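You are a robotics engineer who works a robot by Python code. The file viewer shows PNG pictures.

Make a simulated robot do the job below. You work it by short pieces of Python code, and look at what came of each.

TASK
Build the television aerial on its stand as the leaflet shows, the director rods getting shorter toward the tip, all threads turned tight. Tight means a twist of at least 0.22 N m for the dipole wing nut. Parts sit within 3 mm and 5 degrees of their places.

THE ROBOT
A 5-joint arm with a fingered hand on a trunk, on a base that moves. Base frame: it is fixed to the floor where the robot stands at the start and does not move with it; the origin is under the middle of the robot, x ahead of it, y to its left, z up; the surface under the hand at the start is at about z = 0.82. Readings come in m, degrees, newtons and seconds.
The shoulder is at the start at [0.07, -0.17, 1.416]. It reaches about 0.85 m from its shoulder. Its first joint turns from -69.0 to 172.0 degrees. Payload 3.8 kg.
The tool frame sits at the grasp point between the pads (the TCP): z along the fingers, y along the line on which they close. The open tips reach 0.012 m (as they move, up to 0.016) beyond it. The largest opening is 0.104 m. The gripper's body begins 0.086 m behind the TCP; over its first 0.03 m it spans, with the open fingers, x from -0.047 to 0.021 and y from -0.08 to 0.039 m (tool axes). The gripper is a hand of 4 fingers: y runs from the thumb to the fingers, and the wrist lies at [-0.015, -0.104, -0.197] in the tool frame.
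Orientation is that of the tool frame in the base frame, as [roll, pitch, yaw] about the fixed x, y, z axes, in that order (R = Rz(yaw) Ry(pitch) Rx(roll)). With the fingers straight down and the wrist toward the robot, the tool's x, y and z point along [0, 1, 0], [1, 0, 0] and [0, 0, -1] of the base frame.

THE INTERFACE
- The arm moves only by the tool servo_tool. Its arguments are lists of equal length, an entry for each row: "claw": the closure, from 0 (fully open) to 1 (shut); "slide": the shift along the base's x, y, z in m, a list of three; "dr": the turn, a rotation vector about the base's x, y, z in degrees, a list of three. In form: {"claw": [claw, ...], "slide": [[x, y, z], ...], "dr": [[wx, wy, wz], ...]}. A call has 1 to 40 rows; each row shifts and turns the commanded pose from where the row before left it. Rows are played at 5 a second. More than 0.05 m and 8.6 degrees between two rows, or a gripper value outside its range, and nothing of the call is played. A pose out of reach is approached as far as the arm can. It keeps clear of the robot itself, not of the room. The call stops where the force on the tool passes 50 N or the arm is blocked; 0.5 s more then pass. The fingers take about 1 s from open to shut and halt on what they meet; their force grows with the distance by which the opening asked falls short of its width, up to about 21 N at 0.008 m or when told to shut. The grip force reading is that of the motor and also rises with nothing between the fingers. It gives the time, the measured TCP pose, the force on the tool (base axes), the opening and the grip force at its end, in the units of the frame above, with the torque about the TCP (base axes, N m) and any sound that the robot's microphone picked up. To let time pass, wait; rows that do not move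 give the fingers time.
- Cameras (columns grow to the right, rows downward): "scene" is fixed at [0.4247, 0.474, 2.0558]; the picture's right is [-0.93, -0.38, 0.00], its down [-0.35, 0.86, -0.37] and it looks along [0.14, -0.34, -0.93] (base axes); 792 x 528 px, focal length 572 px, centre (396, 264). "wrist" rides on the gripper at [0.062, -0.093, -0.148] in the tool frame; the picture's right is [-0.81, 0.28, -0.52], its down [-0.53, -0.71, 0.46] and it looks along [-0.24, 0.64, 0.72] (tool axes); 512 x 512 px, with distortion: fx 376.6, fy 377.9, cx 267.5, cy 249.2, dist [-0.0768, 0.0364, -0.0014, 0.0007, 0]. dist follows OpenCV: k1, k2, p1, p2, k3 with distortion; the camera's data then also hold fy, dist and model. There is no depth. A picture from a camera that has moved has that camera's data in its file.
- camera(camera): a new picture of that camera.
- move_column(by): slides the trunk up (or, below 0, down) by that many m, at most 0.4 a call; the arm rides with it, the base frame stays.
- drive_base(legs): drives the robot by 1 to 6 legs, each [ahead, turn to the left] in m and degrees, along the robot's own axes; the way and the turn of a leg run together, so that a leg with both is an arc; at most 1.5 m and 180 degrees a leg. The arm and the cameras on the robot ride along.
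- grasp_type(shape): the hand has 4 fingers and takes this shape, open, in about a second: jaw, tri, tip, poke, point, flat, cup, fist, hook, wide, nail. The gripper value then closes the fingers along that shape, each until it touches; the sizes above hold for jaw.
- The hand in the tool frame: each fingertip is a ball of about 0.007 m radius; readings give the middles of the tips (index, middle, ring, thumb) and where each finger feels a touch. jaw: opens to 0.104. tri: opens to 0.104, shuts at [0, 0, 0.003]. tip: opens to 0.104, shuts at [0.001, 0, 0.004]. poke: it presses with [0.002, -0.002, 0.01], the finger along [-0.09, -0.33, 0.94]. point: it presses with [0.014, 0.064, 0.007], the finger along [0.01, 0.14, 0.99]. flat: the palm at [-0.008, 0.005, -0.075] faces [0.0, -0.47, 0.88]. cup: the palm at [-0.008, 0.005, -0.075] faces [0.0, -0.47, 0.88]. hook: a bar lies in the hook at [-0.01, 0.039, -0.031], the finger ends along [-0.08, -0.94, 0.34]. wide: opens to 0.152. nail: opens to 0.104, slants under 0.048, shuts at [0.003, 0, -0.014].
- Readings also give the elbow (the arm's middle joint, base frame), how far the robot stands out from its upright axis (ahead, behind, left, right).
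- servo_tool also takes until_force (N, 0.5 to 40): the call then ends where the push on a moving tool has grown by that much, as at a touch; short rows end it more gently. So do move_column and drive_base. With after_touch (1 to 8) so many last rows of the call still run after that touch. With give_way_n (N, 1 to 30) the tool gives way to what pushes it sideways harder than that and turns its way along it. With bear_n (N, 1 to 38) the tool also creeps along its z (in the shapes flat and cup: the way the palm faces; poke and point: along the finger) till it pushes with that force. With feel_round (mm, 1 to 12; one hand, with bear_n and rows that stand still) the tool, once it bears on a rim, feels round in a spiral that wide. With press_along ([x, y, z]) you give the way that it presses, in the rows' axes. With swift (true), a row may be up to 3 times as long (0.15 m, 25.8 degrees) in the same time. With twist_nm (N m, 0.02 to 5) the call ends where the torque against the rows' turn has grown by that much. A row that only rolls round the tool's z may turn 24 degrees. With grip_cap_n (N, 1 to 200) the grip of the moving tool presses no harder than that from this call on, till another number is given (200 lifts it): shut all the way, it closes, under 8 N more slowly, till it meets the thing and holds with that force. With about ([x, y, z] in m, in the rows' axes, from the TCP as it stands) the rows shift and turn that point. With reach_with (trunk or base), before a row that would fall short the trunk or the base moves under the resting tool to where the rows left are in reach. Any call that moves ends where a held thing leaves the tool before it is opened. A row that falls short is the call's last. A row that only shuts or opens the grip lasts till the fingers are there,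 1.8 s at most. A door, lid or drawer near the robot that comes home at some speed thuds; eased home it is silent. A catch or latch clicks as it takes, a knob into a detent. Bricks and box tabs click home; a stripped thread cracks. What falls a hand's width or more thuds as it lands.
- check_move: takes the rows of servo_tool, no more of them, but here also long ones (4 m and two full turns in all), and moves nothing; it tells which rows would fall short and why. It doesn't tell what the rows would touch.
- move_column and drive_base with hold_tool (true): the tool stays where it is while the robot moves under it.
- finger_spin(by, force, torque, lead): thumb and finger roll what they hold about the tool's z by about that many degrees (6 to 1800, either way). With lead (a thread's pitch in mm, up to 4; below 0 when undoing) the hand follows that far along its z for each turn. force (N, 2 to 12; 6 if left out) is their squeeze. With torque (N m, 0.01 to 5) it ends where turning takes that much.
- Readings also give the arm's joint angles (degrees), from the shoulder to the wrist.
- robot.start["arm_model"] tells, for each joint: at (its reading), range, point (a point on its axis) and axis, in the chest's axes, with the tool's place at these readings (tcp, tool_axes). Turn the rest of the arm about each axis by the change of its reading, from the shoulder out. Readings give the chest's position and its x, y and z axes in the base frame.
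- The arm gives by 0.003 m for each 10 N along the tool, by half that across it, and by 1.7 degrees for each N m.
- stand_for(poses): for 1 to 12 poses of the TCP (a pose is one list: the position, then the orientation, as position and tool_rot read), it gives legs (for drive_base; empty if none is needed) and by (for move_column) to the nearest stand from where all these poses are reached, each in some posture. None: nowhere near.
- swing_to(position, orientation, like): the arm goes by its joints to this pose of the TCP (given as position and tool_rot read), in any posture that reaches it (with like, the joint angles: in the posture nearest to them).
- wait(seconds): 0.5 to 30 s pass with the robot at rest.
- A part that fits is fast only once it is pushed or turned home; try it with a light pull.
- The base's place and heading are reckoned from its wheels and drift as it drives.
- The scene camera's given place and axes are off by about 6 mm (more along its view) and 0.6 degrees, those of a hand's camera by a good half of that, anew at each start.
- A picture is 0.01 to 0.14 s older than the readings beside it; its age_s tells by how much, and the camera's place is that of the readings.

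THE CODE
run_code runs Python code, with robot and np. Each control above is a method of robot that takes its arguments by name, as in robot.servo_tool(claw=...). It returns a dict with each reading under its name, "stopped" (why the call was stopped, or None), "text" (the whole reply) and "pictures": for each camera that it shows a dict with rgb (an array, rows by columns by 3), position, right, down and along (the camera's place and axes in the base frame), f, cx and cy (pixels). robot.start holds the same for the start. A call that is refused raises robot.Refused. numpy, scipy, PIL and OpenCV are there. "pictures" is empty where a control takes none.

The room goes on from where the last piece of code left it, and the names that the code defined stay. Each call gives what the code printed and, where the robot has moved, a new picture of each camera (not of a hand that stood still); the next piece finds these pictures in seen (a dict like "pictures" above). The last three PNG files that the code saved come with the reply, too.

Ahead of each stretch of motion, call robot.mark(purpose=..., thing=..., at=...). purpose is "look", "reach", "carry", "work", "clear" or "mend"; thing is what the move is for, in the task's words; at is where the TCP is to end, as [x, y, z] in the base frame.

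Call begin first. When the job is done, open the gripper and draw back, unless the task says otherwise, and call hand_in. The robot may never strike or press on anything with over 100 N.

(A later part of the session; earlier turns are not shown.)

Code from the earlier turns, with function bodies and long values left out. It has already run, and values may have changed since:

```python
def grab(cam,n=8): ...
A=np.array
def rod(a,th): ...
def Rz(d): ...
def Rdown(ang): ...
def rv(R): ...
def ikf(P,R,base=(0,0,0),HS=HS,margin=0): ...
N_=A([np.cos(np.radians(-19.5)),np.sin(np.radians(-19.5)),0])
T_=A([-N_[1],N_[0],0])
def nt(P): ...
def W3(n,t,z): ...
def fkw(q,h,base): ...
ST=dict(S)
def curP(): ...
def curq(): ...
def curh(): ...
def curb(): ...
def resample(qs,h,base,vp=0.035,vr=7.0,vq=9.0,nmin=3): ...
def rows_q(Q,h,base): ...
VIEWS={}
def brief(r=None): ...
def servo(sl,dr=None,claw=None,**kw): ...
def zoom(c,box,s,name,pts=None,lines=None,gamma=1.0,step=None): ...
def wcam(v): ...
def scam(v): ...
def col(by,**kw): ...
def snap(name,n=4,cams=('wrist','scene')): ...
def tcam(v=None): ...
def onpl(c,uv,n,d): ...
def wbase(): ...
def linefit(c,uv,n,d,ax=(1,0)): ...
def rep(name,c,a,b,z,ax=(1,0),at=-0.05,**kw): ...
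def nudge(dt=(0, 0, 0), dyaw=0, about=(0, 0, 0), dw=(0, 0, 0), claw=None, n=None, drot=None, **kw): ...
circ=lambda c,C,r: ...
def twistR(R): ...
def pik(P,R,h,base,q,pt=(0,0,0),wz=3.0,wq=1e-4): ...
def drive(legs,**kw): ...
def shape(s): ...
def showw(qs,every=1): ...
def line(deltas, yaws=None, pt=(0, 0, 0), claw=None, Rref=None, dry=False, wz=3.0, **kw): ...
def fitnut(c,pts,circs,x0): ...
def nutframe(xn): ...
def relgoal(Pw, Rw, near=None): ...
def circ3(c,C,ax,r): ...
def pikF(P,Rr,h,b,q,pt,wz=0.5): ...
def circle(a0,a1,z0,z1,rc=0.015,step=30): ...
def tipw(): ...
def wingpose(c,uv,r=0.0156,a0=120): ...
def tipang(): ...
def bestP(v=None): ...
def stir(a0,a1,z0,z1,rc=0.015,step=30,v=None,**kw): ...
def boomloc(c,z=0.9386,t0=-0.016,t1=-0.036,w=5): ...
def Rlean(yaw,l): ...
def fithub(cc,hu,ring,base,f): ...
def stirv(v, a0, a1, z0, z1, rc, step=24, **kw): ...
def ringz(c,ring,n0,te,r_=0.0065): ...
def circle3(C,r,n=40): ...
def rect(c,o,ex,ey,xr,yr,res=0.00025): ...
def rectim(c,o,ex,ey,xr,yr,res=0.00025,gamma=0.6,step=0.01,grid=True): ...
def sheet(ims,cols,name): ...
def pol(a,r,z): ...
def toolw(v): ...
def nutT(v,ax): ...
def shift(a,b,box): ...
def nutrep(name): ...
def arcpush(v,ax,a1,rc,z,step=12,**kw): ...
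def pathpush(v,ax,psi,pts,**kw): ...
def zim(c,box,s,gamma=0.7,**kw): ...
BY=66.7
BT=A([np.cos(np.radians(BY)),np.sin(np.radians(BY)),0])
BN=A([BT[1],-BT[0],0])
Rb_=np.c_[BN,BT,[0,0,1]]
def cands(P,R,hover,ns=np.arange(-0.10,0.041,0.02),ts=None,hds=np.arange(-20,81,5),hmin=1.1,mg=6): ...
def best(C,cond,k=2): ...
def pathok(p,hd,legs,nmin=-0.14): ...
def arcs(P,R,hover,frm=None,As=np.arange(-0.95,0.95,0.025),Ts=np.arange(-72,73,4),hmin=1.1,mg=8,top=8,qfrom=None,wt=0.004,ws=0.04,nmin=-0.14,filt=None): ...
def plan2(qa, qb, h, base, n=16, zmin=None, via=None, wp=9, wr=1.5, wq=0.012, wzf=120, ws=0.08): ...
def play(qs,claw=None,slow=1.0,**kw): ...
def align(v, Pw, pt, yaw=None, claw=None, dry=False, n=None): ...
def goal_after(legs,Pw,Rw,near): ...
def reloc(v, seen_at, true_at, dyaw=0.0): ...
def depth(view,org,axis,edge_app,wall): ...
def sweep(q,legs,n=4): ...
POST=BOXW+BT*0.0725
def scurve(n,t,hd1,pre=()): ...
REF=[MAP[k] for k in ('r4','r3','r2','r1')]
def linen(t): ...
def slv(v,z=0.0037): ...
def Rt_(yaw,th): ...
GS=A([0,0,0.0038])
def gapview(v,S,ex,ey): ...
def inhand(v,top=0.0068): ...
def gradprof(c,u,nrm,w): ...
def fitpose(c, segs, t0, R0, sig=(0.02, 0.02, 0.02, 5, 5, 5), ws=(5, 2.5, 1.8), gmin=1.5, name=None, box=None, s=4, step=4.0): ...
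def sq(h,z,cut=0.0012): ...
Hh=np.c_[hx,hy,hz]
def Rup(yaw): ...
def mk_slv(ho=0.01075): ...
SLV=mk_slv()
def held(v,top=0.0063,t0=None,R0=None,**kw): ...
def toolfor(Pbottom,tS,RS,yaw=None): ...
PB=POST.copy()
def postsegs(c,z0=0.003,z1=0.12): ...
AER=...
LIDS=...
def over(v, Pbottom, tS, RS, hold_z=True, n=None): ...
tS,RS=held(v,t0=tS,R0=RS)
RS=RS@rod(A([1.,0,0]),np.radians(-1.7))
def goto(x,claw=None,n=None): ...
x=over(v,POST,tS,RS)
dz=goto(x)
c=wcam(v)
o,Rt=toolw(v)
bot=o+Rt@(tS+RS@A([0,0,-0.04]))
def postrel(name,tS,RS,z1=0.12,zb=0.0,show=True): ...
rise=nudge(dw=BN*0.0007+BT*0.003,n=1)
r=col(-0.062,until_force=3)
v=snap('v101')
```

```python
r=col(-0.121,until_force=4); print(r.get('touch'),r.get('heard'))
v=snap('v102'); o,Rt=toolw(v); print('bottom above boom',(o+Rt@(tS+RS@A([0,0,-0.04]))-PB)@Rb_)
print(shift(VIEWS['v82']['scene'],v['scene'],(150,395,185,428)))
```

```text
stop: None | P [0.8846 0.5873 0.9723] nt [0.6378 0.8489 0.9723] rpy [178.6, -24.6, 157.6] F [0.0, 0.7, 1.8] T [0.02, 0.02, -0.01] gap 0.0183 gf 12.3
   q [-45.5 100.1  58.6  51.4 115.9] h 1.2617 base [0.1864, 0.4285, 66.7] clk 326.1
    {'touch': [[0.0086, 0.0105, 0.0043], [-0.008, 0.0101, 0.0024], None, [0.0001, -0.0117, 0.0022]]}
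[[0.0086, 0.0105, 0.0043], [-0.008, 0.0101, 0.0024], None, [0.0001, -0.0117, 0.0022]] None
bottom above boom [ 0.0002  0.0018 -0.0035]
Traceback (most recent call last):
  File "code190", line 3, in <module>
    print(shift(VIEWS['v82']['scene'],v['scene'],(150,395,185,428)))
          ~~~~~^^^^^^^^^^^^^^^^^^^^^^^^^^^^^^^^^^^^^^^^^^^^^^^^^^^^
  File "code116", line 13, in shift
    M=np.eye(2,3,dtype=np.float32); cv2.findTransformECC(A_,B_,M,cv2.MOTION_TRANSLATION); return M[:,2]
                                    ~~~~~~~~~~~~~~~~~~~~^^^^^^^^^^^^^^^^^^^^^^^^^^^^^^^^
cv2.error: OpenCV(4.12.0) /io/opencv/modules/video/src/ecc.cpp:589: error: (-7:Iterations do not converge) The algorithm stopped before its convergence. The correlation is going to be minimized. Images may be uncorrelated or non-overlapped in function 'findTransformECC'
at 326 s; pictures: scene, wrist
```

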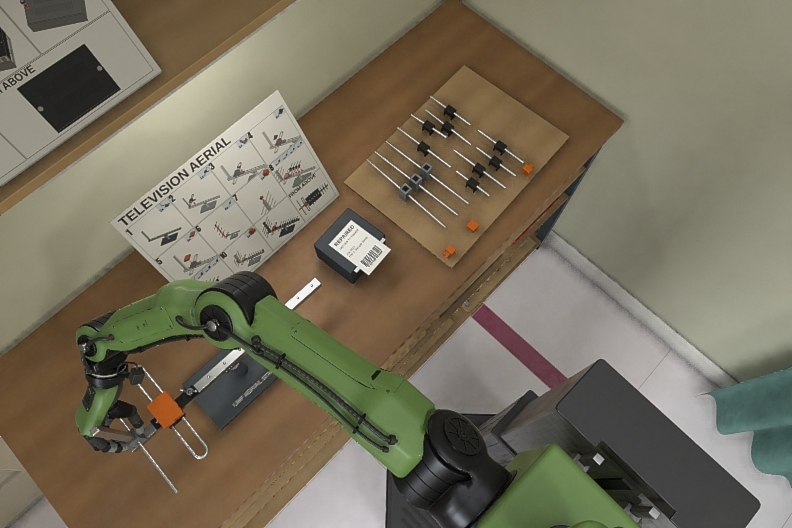

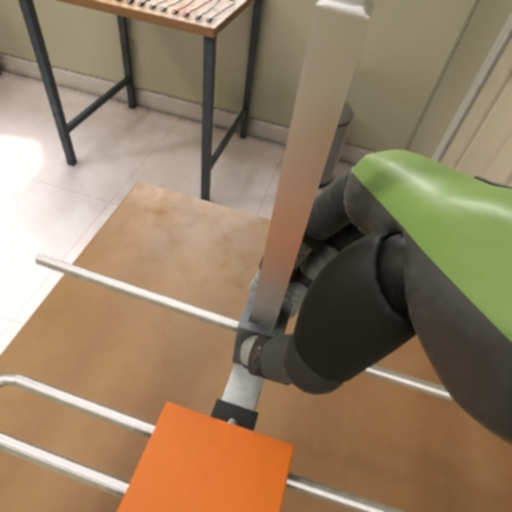

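```python
import inspect
v=snap('r0_down')
from PIL import Image
Image.fromarray(v['wrist']['rgb'].astype(np.uint8)).resize((1024,1024),Image.LANCZOS).save('w.png')
Image.fromarray(v['scene']['rgb'].astype(np.uint8)).resize((1584,1056),Image.LANCZOS).save('s.png')
o,Rt=toolw(v); bot=o+Rt@(tS+RS@A([0,0,-0.04])); print(nt(bot), bot, PB)
print(ST['text'] if 'text' in ST else ST)
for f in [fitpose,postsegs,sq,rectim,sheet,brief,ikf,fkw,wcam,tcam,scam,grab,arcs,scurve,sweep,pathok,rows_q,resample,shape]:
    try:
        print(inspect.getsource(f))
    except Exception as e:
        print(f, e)
```

```text
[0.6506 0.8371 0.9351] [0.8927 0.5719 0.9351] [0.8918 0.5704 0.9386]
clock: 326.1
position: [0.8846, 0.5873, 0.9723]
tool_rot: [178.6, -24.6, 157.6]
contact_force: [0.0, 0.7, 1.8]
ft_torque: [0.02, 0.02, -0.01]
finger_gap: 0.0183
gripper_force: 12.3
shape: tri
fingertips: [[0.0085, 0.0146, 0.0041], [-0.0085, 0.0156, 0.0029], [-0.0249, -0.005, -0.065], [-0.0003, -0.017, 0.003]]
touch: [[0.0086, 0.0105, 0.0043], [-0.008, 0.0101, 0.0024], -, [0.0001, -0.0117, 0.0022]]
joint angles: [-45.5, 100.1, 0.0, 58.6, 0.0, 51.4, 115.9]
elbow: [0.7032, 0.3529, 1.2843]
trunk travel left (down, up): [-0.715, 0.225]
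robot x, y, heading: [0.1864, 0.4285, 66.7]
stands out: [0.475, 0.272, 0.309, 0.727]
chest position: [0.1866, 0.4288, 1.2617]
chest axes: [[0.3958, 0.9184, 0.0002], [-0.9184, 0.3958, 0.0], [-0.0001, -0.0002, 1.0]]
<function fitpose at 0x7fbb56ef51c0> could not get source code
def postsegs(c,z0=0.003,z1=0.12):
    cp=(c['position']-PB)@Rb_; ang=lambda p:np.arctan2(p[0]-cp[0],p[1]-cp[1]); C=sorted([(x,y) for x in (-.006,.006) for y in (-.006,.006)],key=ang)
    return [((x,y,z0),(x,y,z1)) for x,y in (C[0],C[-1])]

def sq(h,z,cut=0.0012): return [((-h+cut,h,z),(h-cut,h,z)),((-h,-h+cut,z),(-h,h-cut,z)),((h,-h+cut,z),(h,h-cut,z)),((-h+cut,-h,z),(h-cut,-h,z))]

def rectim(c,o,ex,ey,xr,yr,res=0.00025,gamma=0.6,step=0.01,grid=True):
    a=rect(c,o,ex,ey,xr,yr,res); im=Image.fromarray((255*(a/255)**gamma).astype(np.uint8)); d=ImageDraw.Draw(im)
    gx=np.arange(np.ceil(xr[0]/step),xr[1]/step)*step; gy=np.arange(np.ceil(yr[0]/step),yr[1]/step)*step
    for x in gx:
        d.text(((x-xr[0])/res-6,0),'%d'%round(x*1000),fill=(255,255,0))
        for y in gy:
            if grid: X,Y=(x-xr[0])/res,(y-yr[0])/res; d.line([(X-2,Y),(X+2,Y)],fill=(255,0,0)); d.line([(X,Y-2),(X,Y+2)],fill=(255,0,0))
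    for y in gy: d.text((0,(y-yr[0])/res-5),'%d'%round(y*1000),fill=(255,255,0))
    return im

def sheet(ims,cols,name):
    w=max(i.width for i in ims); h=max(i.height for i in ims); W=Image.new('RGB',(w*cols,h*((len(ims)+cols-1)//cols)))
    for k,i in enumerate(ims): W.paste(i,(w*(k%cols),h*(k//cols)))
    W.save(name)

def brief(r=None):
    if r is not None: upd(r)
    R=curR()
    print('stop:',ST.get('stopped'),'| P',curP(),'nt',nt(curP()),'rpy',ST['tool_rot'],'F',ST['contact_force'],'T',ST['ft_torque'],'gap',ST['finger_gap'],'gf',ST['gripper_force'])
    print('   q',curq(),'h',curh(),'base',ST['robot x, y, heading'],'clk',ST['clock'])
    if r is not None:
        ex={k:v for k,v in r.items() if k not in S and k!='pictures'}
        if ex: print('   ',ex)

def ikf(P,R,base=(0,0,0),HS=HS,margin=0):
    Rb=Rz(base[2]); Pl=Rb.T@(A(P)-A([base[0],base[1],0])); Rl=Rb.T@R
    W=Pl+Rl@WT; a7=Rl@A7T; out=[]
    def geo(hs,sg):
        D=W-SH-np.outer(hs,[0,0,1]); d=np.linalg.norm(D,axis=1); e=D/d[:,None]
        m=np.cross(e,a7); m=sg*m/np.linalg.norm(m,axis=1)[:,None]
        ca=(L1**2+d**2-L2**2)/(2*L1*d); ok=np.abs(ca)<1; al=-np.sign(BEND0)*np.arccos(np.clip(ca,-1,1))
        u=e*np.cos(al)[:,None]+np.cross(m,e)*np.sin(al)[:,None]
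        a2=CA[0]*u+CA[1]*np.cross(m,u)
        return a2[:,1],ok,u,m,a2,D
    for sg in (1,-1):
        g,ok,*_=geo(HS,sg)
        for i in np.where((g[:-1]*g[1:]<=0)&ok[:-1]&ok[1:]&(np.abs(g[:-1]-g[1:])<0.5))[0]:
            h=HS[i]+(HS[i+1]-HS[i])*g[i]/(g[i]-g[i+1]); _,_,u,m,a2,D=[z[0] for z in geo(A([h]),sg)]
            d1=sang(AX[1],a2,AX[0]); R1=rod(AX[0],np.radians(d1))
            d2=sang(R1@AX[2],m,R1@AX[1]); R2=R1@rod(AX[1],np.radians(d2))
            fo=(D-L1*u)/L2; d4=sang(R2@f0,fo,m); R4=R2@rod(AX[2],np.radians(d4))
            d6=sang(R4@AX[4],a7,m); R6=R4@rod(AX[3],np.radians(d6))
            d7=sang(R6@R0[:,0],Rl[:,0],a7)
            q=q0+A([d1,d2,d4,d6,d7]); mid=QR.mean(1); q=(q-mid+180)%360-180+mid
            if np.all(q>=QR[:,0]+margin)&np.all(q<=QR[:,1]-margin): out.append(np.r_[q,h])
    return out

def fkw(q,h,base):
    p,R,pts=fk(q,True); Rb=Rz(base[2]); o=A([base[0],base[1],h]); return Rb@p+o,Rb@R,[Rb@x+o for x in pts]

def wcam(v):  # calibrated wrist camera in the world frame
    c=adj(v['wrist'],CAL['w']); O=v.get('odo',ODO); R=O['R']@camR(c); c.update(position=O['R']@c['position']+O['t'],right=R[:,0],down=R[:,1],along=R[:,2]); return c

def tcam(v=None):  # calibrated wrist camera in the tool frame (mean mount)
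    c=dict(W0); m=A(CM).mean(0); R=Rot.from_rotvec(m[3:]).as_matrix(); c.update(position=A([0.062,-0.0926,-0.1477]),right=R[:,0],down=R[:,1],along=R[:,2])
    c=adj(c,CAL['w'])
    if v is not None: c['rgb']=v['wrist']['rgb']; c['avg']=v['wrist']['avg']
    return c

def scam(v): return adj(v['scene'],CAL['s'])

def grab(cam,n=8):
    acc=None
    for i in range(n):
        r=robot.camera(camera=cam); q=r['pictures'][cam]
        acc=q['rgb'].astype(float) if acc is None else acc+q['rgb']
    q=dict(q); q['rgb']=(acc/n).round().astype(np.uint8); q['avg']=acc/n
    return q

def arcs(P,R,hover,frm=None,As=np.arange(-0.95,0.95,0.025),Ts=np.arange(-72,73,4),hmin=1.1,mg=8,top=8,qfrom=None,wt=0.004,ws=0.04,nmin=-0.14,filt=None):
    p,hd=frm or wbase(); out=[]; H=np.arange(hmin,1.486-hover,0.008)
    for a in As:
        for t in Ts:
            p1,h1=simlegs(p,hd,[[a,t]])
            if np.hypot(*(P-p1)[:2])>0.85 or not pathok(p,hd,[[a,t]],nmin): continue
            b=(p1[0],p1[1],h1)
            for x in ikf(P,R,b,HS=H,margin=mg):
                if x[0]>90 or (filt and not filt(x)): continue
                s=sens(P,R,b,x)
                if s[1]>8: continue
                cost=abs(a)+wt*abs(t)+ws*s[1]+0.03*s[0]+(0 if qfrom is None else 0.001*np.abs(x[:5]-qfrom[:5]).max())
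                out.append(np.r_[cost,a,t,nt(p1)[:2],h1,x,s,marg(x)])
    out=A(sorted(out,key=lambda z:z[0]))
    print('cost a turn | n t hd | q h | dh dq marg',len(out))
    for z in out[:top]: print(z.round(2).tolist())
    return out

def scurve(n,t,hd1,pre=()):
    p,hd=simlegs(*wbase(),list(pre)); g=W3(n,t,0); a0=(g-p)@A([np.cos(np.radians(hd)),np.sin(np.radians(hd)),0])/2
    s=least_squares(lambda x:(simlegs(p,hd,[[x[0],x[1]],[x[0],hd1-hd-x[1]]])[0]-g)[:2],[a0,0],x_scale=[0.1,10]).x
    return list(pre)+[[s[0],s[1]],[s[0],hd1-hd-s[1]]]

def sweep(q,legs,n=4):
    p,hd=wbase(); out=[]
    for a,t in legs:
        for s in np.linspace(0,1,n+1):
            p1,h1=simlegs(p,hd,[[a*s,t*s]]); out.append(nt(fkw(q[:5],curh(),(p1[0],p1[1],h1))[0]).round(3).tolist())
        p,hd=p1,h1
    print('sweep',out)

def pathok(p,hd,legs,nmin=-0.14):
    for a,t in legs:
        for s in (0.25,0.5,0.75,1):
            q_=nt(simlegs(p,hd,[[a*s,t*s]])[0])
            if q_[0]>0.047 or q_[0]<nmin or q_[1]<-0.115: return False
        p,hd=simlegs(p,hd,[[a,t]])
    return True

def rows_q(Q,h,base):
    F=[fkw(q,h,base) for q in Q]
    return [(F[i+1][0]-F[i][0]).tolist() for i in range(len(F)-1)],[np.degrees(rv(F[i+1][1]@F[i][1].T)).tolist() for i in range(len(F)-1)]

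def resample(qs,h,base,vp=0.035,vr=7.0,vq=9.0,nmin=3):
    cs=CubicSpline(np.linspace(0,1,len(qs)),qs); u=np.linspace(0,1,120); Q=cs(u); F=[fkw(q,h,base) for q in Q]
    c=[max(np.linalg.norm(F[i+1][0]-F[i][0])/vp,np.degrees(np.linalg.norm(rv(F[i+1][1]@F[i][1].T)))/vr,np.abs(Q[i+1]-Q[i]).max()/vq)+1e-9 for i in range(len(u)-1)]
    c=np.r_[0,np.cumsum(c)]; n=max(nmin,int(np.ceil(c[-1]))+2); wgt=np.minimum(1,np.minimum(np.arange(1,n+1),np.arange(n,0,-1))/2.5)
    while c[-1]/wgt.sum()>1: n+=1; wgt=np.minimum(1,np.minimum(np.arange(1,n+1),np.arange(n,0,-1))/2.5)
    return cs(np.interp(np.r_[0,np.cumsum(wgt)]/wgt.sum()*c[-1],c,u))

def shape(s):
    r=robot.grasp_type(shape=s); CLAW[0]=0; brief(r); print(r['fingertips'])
at 326 s; pictures: w.png, s.png
```

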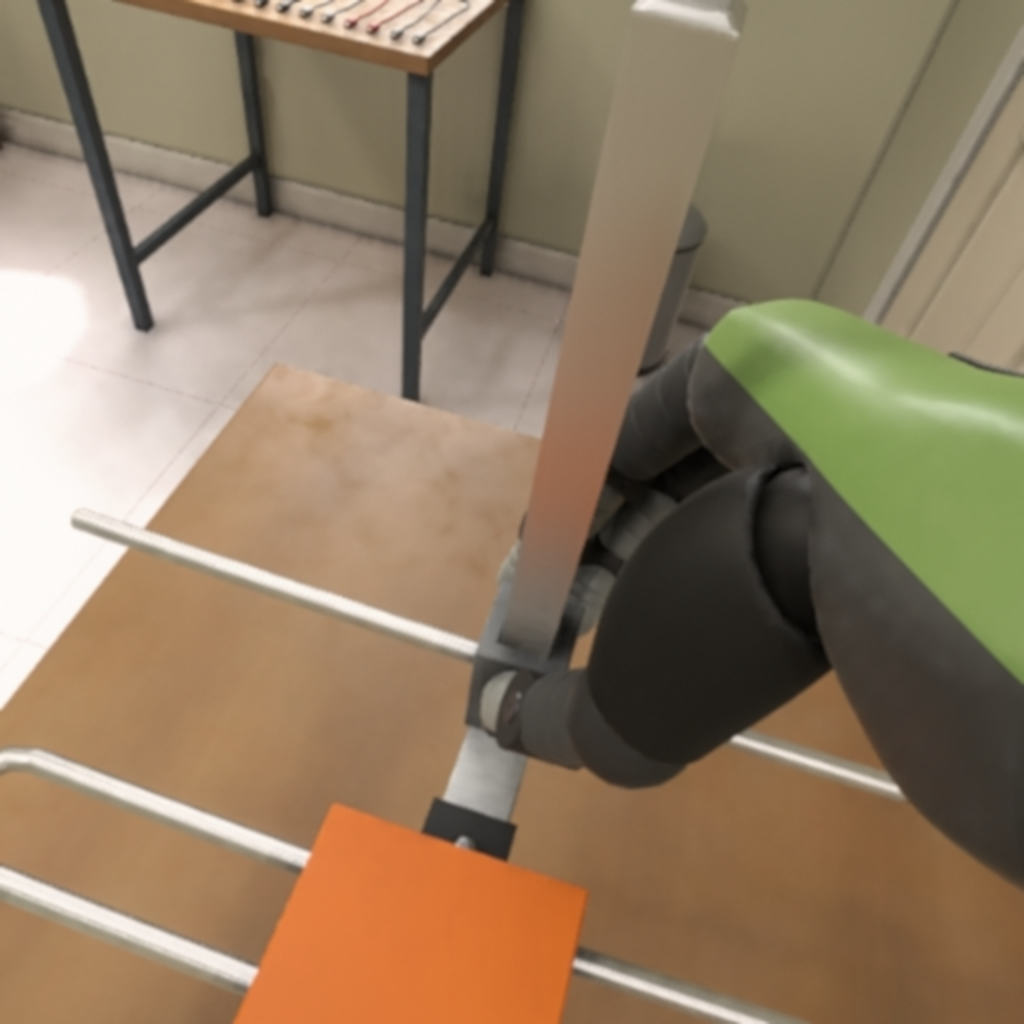

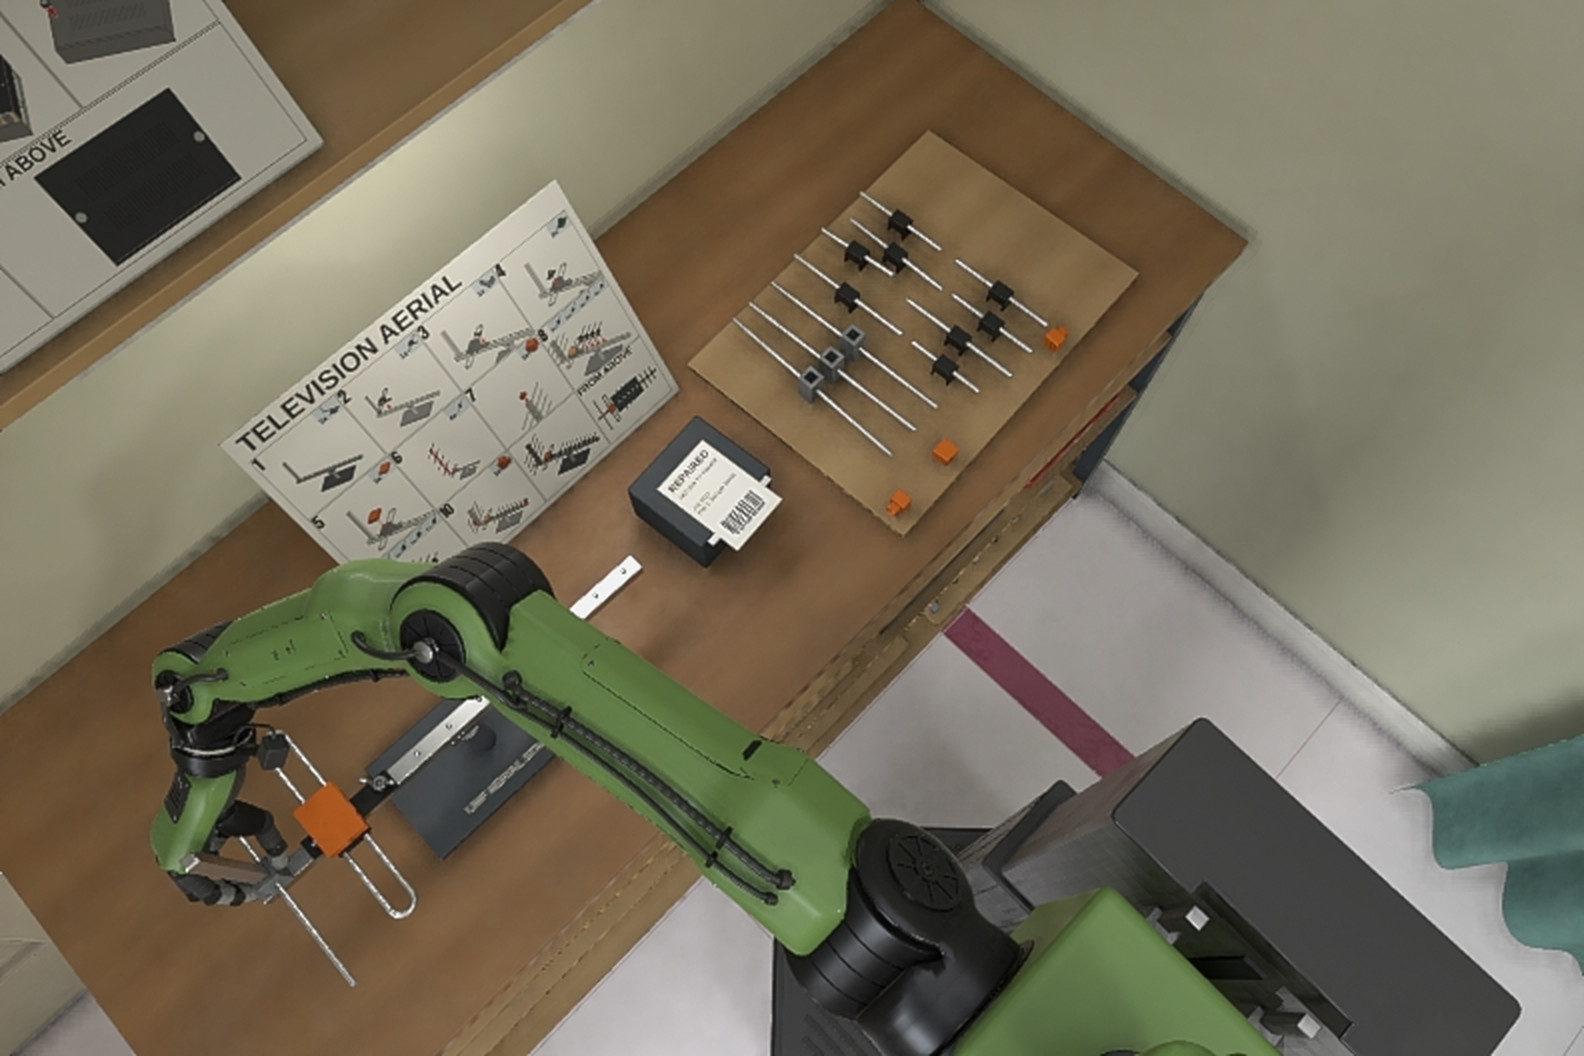

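```python
robot.mark(purpose='carry',thing='reflector rod',at=(curP()+[0,0,-0.003]).tolist())
r=col(-0.003,until_force=5); print(r['text'])
v=snap('r0_down2'); t2,R2=held(v,t0=tS,R0=RS); print(tS,t2)
```

```text
stop: the force on the tool changed by as much as was asked; the commanded pose is now the measured one | P [0.8851 0.5873 0.972 ] nt [0.6383 0.8491 0.972 ] rpy [178.6, -24.7, 157.7] F [-1.7, 0.4, 2.4] T [-0.01, 0.02, 0.0] gap 0.0185 gf 12.1
   q [-45.5 100.3  58.2  51.9 116.1] h 1.2598 base [0.1864, 0.4285, 66.7] clk 327.2
    {'touch': [[0.0089, 0.0098, 0.0027], [-0.0081, 0.0094, 0.003], None, [-0.0006, -0.0123, 0.0033]]}
clock: 327.2
position: [0.8851, 0.5873, 0.972]
tool_rot: [178.6, -24.7, 157.7]
contact_force: [-1.7, 0.4, 2.4]
ft_torque: [-0.01, 0.02, 0.0]
finger_gap: 0.0185
gripper_force: 12.1
shape: tri
fingertips: [[0.0089, 0.0145, 0.0035], [-0.0082, 0.014, 0.0035], [-0.0249, -0.005, -0.065], [-0.0003, -0.017, 0.003]]
touch: [[0.0089, 0.0098, 0.0027], [-0.0081, 0.0094, 0.003], -, [-0.0006, -0.0123, 0.0033]]
joint angles: [-45.5, 100.3, 0.0, 58.2, 0.0, 51.9, 116.1]
elbow: [0.7039, 0.3535, 1.281]
trunk travel left (down, up): [-0.713, 0.227]
robot x, y, heading: [0.1864, 0.4285, 66.7]
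stands out: [0.476, 0.272, 0.309, 0.728]
chest position: [0.1872, 0.4303, 1.2598]
chest axes: [[0.3957, 0.9184, 0.0003], [-0.9184, 0.3957, -0.0002], [-0.0003, -0.0002, 1.0]]
stopped: the force on the tool changed by as much as was asked; the commanded pose is now the measured one
fit mm [-0.53  0.03 -0.03] deg [ 0.89  0.07 -0.56] | sd [0.09 0.14 0.2  0.23 0.39 0.22] n 88 inl 0.92
   in hand: top [-0.7  0.   6.3] tilt [-0.2  1.4 -0.4]
[ 0.0029 -0.     -0.0018] [ 0.0034  0.     -0.0015]
at 327 s; pictures: scene, wrist
```

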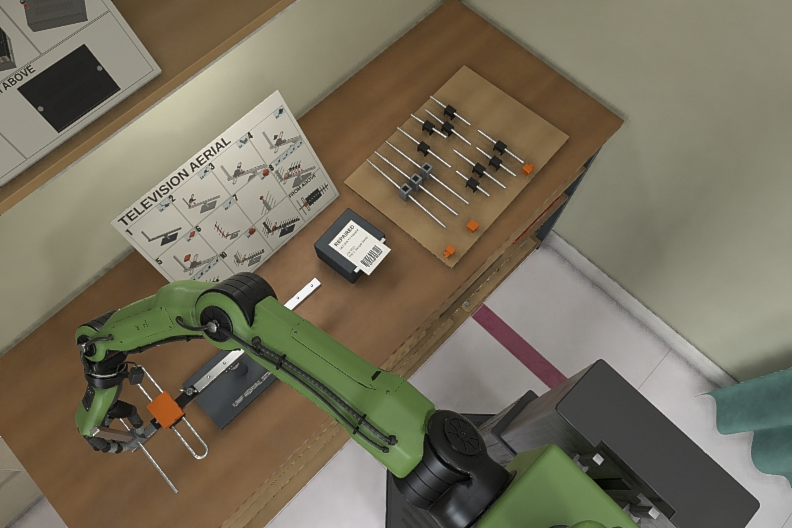

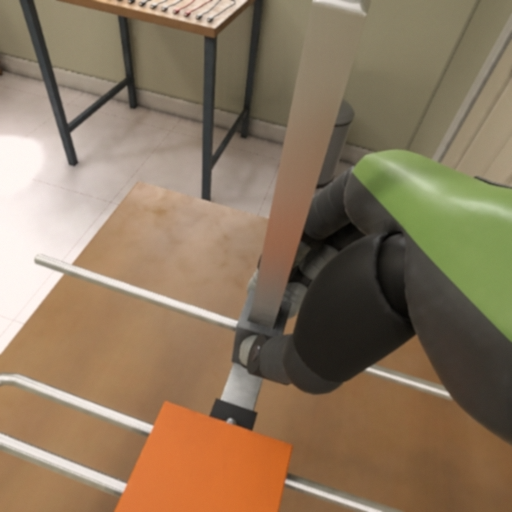

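```python
robot.mark(purpose='clear',thing='reflector rod',at=(curP()+[0,0,0.17]).tolist())
r=servo([[0,0,0]]*3,claw=0.72)
r=col(0.165,until_force=4) if False else None
v=snap('r0_open'); print(ST['fingertips'],ST['touch'])
print(REF, GS, Hh)
for k in (1,2,3):
    S_=REF[k]; 
    for tb in (-0.07,-0.09,-0.11):
        pb=W3(linen(tb),tb,0)
        Rw=Rt_(70.5,26); Pw=A(S_)*[1,1,0]+[0,0,0.8695-0.0078]-Rw@GS
        print(k,tb,[np.round(x,2).tolist() for x in ikf(Pw,Rw,(pb[0],pb[1],66.7),HS=np.arange(1.0,1.62,0.003),margin=2)])
```

```text
stop: None | P [0.8855 0.587  0.969 ] nt [0.6388 0.8489 0.969 ] rpy [178.6, -24.7, 157.6] F [0.4, 1.0, 0.9] T [0.0, 0.0, -0.03] gap 0.0291 gf 0.1
   q [-45.5 100.2  58.3  51.8 116. ] h 1.2596 base [0.1864, 0.4285, 66.7] clk 328.7
    {'mean force': [-0.33, 0.13, 1.42], "joints allow a turn about the tool's z of": [0.0, 0.0]}
[[0.0088, 0.0204, 0.0036], [-0.0085, 0.0204, 0.0043], [-0.0252, -0.0068, -0.0569], [0.0003, -0.0215, 0.0032]] [[0.0089, 0.0098, 0.0027], [-0.0081, 0.0094, 0.003], None, [-0.0006, -0.0123, 0.0033]]
[array([ 0.6548, -0.104 ,  0.8694]), array([ 0.6417, -0.1416,  0.8694]), array([ 0.6284, -0.179 ,  0.8694]), array([ 0.6155, -0.2164,  0.8695])] [0.     0.     0.0038] [[-0.8988  0.      0.4384]
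 [-0.      1.     -0.    ]
 [-0.4384  0.     -0.8988]]
1 -0.07 [[-55.17, 80.68, 37.89, 75.36, 93.08, 1.24]]
1 -0.09 [[-54.4, 82.47, 38.89, 74.24, 95.03, 1.23]]
1 -0.11 [[-53.59, 84.35, 39.69, 73.35, 97.07, 1.22]]
2 -0.07 [[-56.51, 77.64, 34.45, 79.05, 89.77, 1.24]]
2 -0.09 [[-55.79, 79.26, 35.85, 77.51, 91.54, 1.24]]
2 -0.11 [[-55.05, 80.96, 37.05, 76.18, 93.39, 1.23]]
3 -0.07 [[-57.7, 75.0, 30.02, 83.76, 86.89, 1.24]]
3 -0.09 [[-57.04, 76.45, 31.86, 81.75, 88.48, 1.24]]
3 -0.11 [[-56.35, 77.99, 33.48, 79.98, 90.15, 1.24]]
at 329 s; pictures: scene, wrist
```

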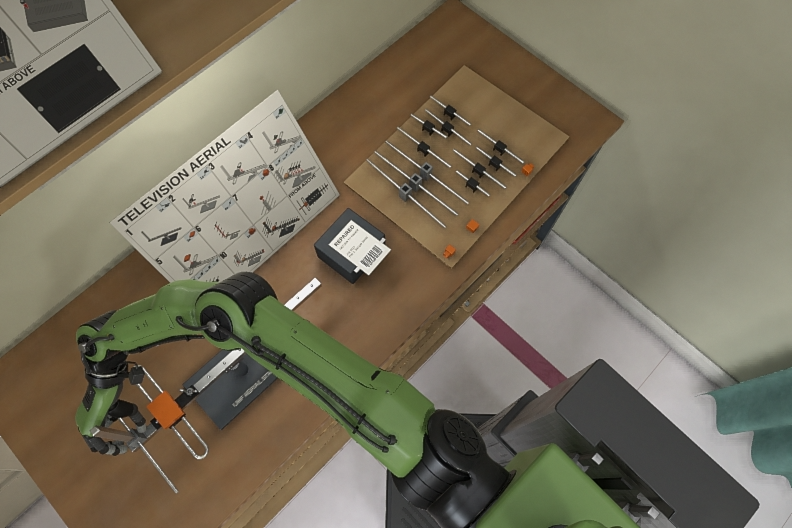

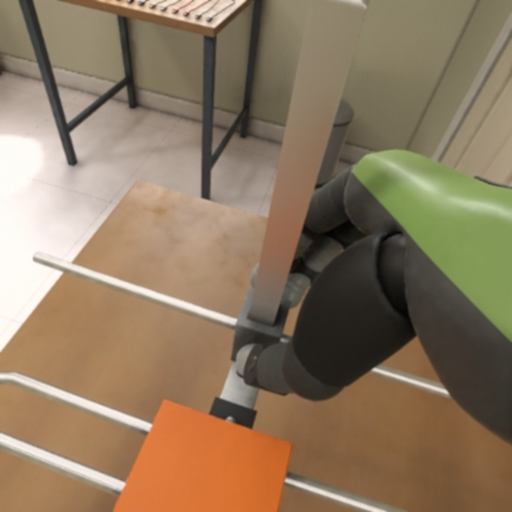

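```python
r=col(0.168)
v=snap('r0_up'); c=wcam(v); o,Rt=toolw(v); print('tool',nt(o))
sheet([rectim(c,PB+[0,0,0.04],BN,-BT,(-0.15,0.15),(-0.04,0.14),0.0003,gamma=0.7)],1,'a.png')
print(AER); print(LIDS); print(SLV)
```

```text
stop: None | P [0.8847 0.589  1.1375] nt [0.6373 0.8505 1.1375] rpy [178.6, -24.7, 157.6] F [0.9, -0.4, -0.2] T [-0.01, 0.0, 0.0] gap 0.0296 gf 0.0
   q [-45.5 100.2  58.4  51.6 116. ] h 1.4266 base [0.1864, 0.4285, 66.7] clk 331.2
tool [0.653  0.8377 1.1363]
[((0.009, -0.032, 0), (0.009, -0.01, 0)), ((-0.009, -0.032, 0), (-0.009, -0.01, 0)), ((-0.0045, -0.006, 0), (0.0045, -0.006, 0)), ((-0.008, -0.0345, 0.004), (0.008, -0.0345, 0.004))]
[((-0.026, -0.051699999999999996, 0.0275), (0.026, -0.051699999999999996, 0.0275)), ((0.0278, -0.091, 0.0275), (0.0278, -0.054, 0.0275)), ((-0.0278, -0.091, 0.0275), (-0.0278, -0.054, 0.0275))]
[((-0.0053, 0.0065, 0), (0.0053, 0.0065, 0)), ((-0.0065, -0.0053, 0), (-0.0065, 0.0053, 0)), ((0.0065, -0.0053, 0), (0.0065, 0.0053, 0)), ((-0.0053, -0.0065, 0), (0.0053, -0.0065, 0)), ((-0.00955, 0.01075, 0), (0.00955, 0.01075, 0)), ((-0.01075, -0.00955, 0), (-0.01075, 0.00955, 0)), ((0.01075, -0.004, 0), (0.01075, 0.009, 0)), ((-0.01, -0.01075, 0), (0.0, -0.01075, 0)), ((-0.01075, -0.01075, -0.012), (-0.01075, -0.01075, -0.038)), ((-0.0105, -0.01075, -0.04), (-0.007, -0.01075, -0.04)), ((-0.127, 0, -0.02), (-0.016, 0, -0.02), 0.003, 1), ((-0.127, 0, -0.02), (-0.016, 0, -0.02), 0.003, -1), ((0.055, 0, -0.02), (0.078, 0, -0.02), 0.003, 1), ((0.055, 0, -0.02), (0.078, 0, -0.02), 0.003, -1)]
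at 331 s; pictures: scene, wrist, a.png
```

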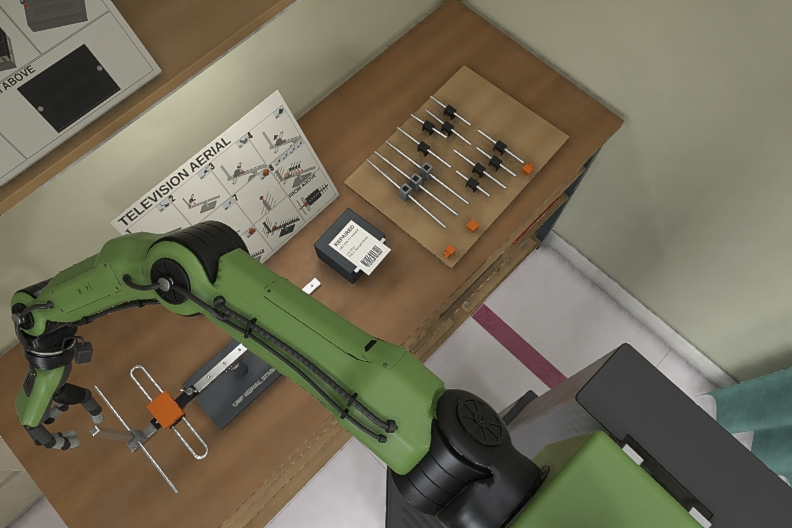

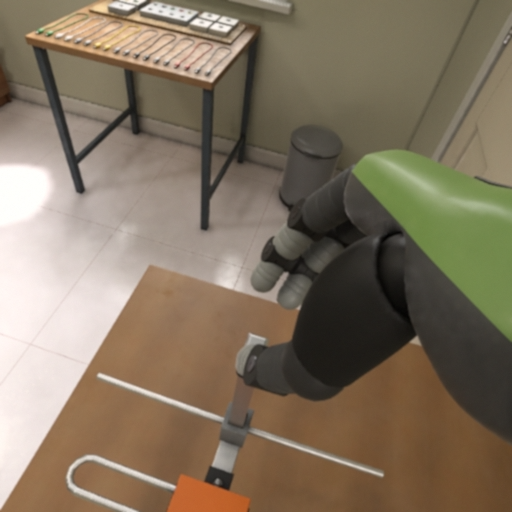

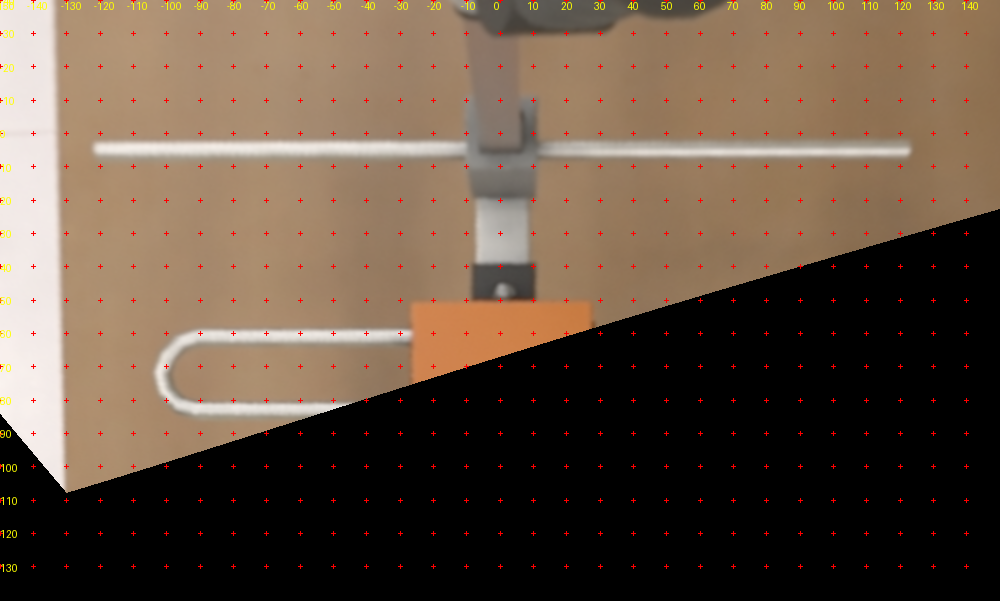

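```python
S1=W3(0.652,0.078,0.8695)
Rw=Rt_(68.5,26); Pg=S1-[0,0,0.0078]-Rw@GS+T_*0.0015
robot.mark(purpose='reach',thing='reflector rod',at=Pg.tolist())
print(wbase())
r=drive([[-0.555,0]])
v=snap('r1_a'); c=scam(v)
sheet([rectim(c,W3(0.652,0.04,0.8695),N_,-T_,(-0.15,0.15),(-0.07,0.07),0.0003,gamma=0.7)],1,'a.png')
x=goal_after([],Pg,Rw,[-54,82,39,74,95]); print(x)
qs=plan2(curq(),x[:5],curh(),curb(),zmin=1.05); showw(qs) if False else None
print([nt(fkw(q,curh(),(*wbase()[0][:2],wbase()[1]))[0]).round(3).tolist() for q in qs[::2]])
```

```text
(array([0.1963, 0.4189, 0.    ]), np.float64(66.30462685326016))
stop: None | P [0.6692 0.0771 1.1389] nt [0.6051 0.2961 1.1389] rpy [178.6, -24.7, 157.5] F [-0.1, -0.5, 0.0] T [0.0, -0.02, 0.01] gap 0.0296 gf 0.0
   q [-45.4 100.2  58.3  51.7 116. ] h 1.4272 base [-0.031, -0.0793, 66.3] clk 334.5
   base by wheels [ 0.0058 -0.0926] hd 66.2 | by command [ 0.0046 -0.0931] hd 66.3
[-53.853   82.1573  40.3219  71.8055  96.1002   1.2357]
[[0.612, 0.285, 1.139], [0.618, 0.26, 1.126], [0.624, 0.235, 1.114], [0.629, 0.209, 1.102], [0.634, 0.183, 1.091], [0.64, 0.157, 1.082], [0.644, 0.131, 1.072], [0.649, 0.105, 1.064], [0.654, 0.079, 1.057]]
at 335 s; pictures: scene, wrist, a.png
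```

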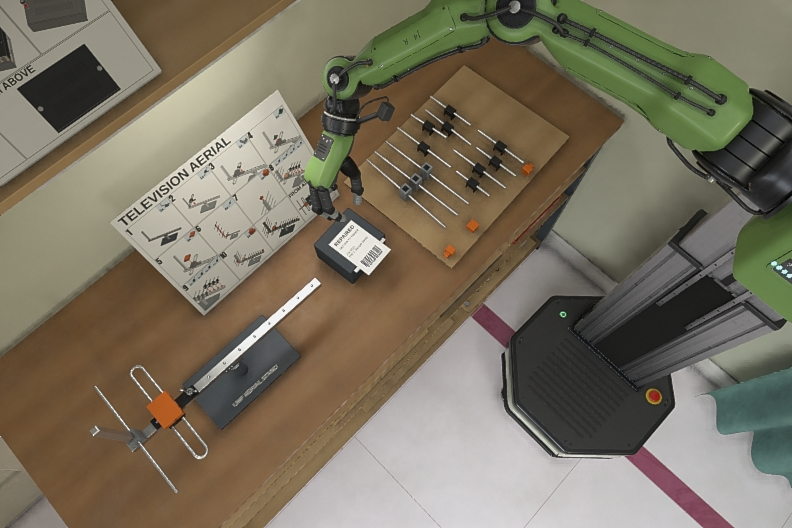

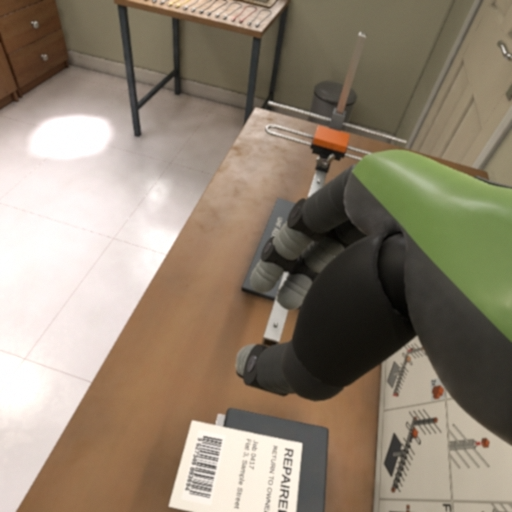

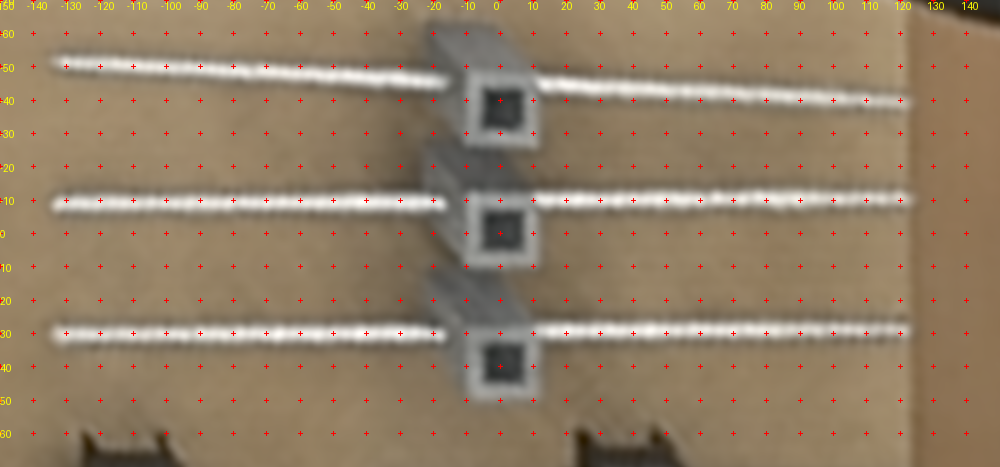

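```python
S1=W3(0.653,0.0775,0.8695); Y1=67.8
Rw=Rt_(Y1,26); Pg=S1-[0,0,0.0065]-Rw@GS+T_*0.0025
x=goal_after([],Pg,Rw,[-54,82,39,74,95]); print(x)
r=play(plan2(curq(),x[:5],curh(),curb(),zmin=1.05),claw=0.745)
r=col(x[5]+0.022-curh())
v=snap('r1_b'); ex=Rz(Y1-70.5)@N_; ey=Rz(Y1-70.5)@T_
gapview(v,S1,ex,ey)
```

```text
[-53.641   81.9733  40.3293  71.3588  96.5104   1.2379]
stop: None | P [ 0.6403 -0.1311  1.055 ] nt [0.6473 0.0902 1.055 ] rpy [-179.9, -26.1, 158.0] F [0.0, -0.6, 0.2] T [0.0, 0.0, 0.04] gap 0.0279 gf 0.2
   q [-53.8  82.1  40.8  70.9  96.6] h 1.4289 base [-0.031, -0.0793, 66.3] clk 336.8
    {"joints allow a turn about the tool's z of": [0.0, 0.0]}
stop: None | P [ 0.6402 -0.1306  0.8871] nt [0.6471 0.0906 0.8871] rpy [-179.7, -26.1, 158.0] F [-0.2, -0.3, 0.2] T [0.0, 0.01, 0.03] gap 0.0279 gf 0.0
   q [-53.8  82.2  40.6  71.2  96.7] h 1.2575 base [-0.031, -0.0793, 66.3] clk 339.2
tips rel sleeve top [[-0.0071, 0.0219, 0.0177], [0.0091, 0.0227, 0.0092], [0.0006, -0.0201, 0.0145]]
at 339 s; pictures: scene, wrist, a.png
```

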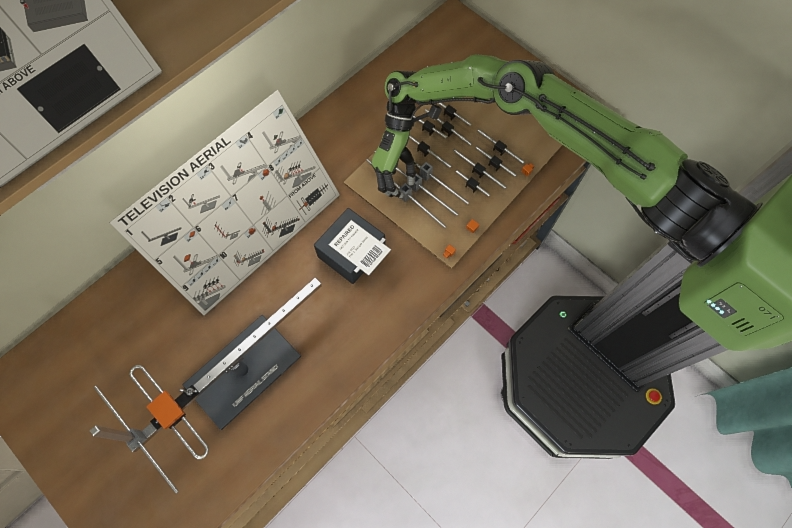

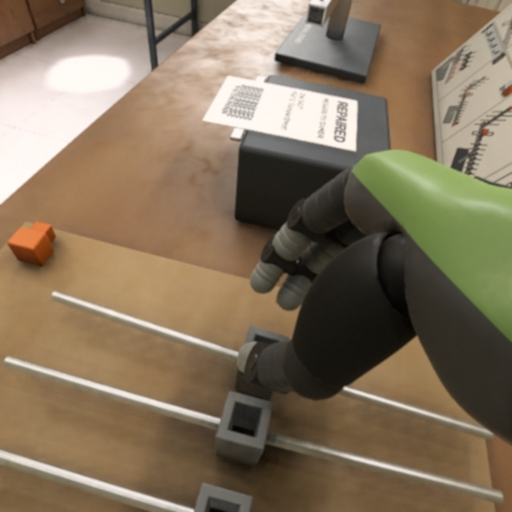

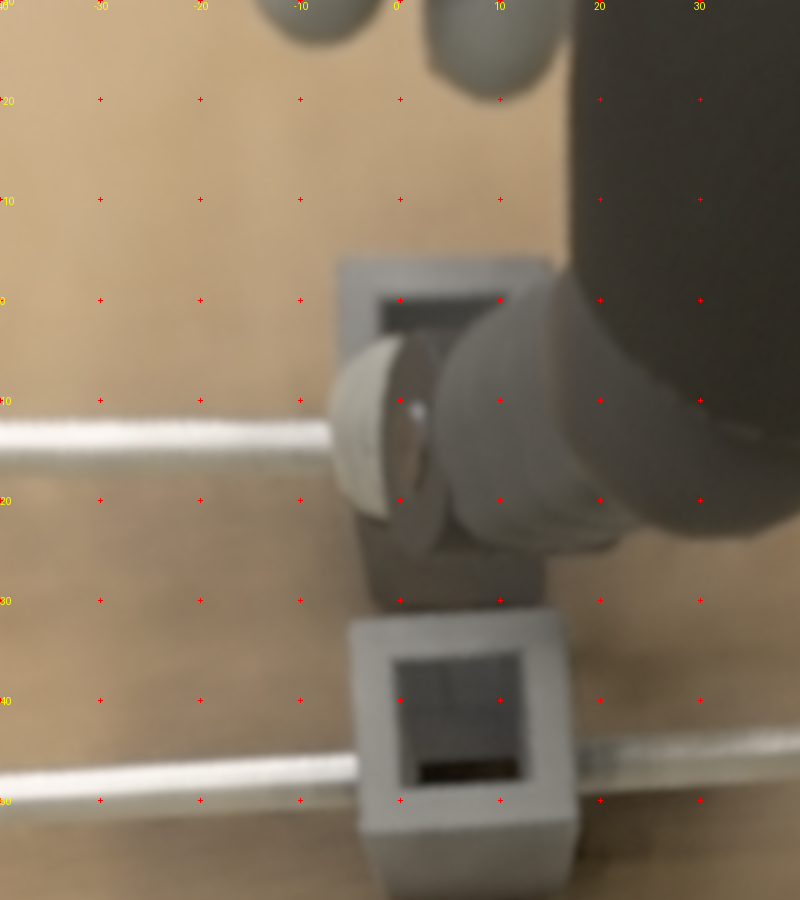

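```python
c=wcam(v)
TOPS=sq(0.0065,0)+sq(0.01075,0)
RODS=[((-0.127,0,-0.02),(-0.02,0,-0.02),0.003,1),((-0.127,0,-0.02),(-0.02,0,-0.02),0.003,-1),((0.06,0,-0.02),(0.12,0,-0.02),0.003,1),((0.06,0,-0.02),(0.12,0,-0.02),0.003,-1)]
t2,R2=fitpose(c,TOPS+RODS,S1+ex*0.0063-ey*0.042,Rup(70.5),sig=(0.02,0.02,0.003,0.05,0.05,3),ws=(4,2,1.5),name='b.png')
print(nt(t2),twistR(R2@Rup(0).T@Rdown(0)))
M1=[((-0.00955,0.01075,0),(0.00955,0.01075,0)),((-0.01075,0.003,0),(-0.01075,0.00955,0)),((-0.0053,0.0065,0),(0.0053,0.0065,0)),((-0.0065,0.002,0),(-0.0065,0.0053,0))]
t1,R1=fitpose(c,M1+RODS,S1+ex*0.0045-ey*0.0065+[0,0,t2[2]-S1[2]],Rup(Y1),sig=(0.02,0.02,0.0003,0.05,0.05,3),ws=(4,2,1.5),name='c.png')
print(nt(t1),twistR(R1@Rup(0).T@Rdown(0)), (t1-t2)@ey)
```

```text
fit mm [-0.16 -0.25  0.12] deg [-0.05  0.    0.16] | sd [0.04 0.16 0.58 0.05 0.05 0.03] n 112 inl 0.99
[0.6572 0.035  0.8696] (np.float64(70.65605260242982), np.float64(0.04804859761071428))
fit mm [-0.26  0.22 -0.09] deg [-0.    0.    0.31] | sd [0.14 0.14 0.28 0.05 0.05 0.04] n 74 inl 1.00
[0.6569 0.071  0.8695] (np.float64(68.10525295936188), np.float64(0.003909854063633283)) 0.035982110194525345
at 339 s; pictures: b.png, c.png
```

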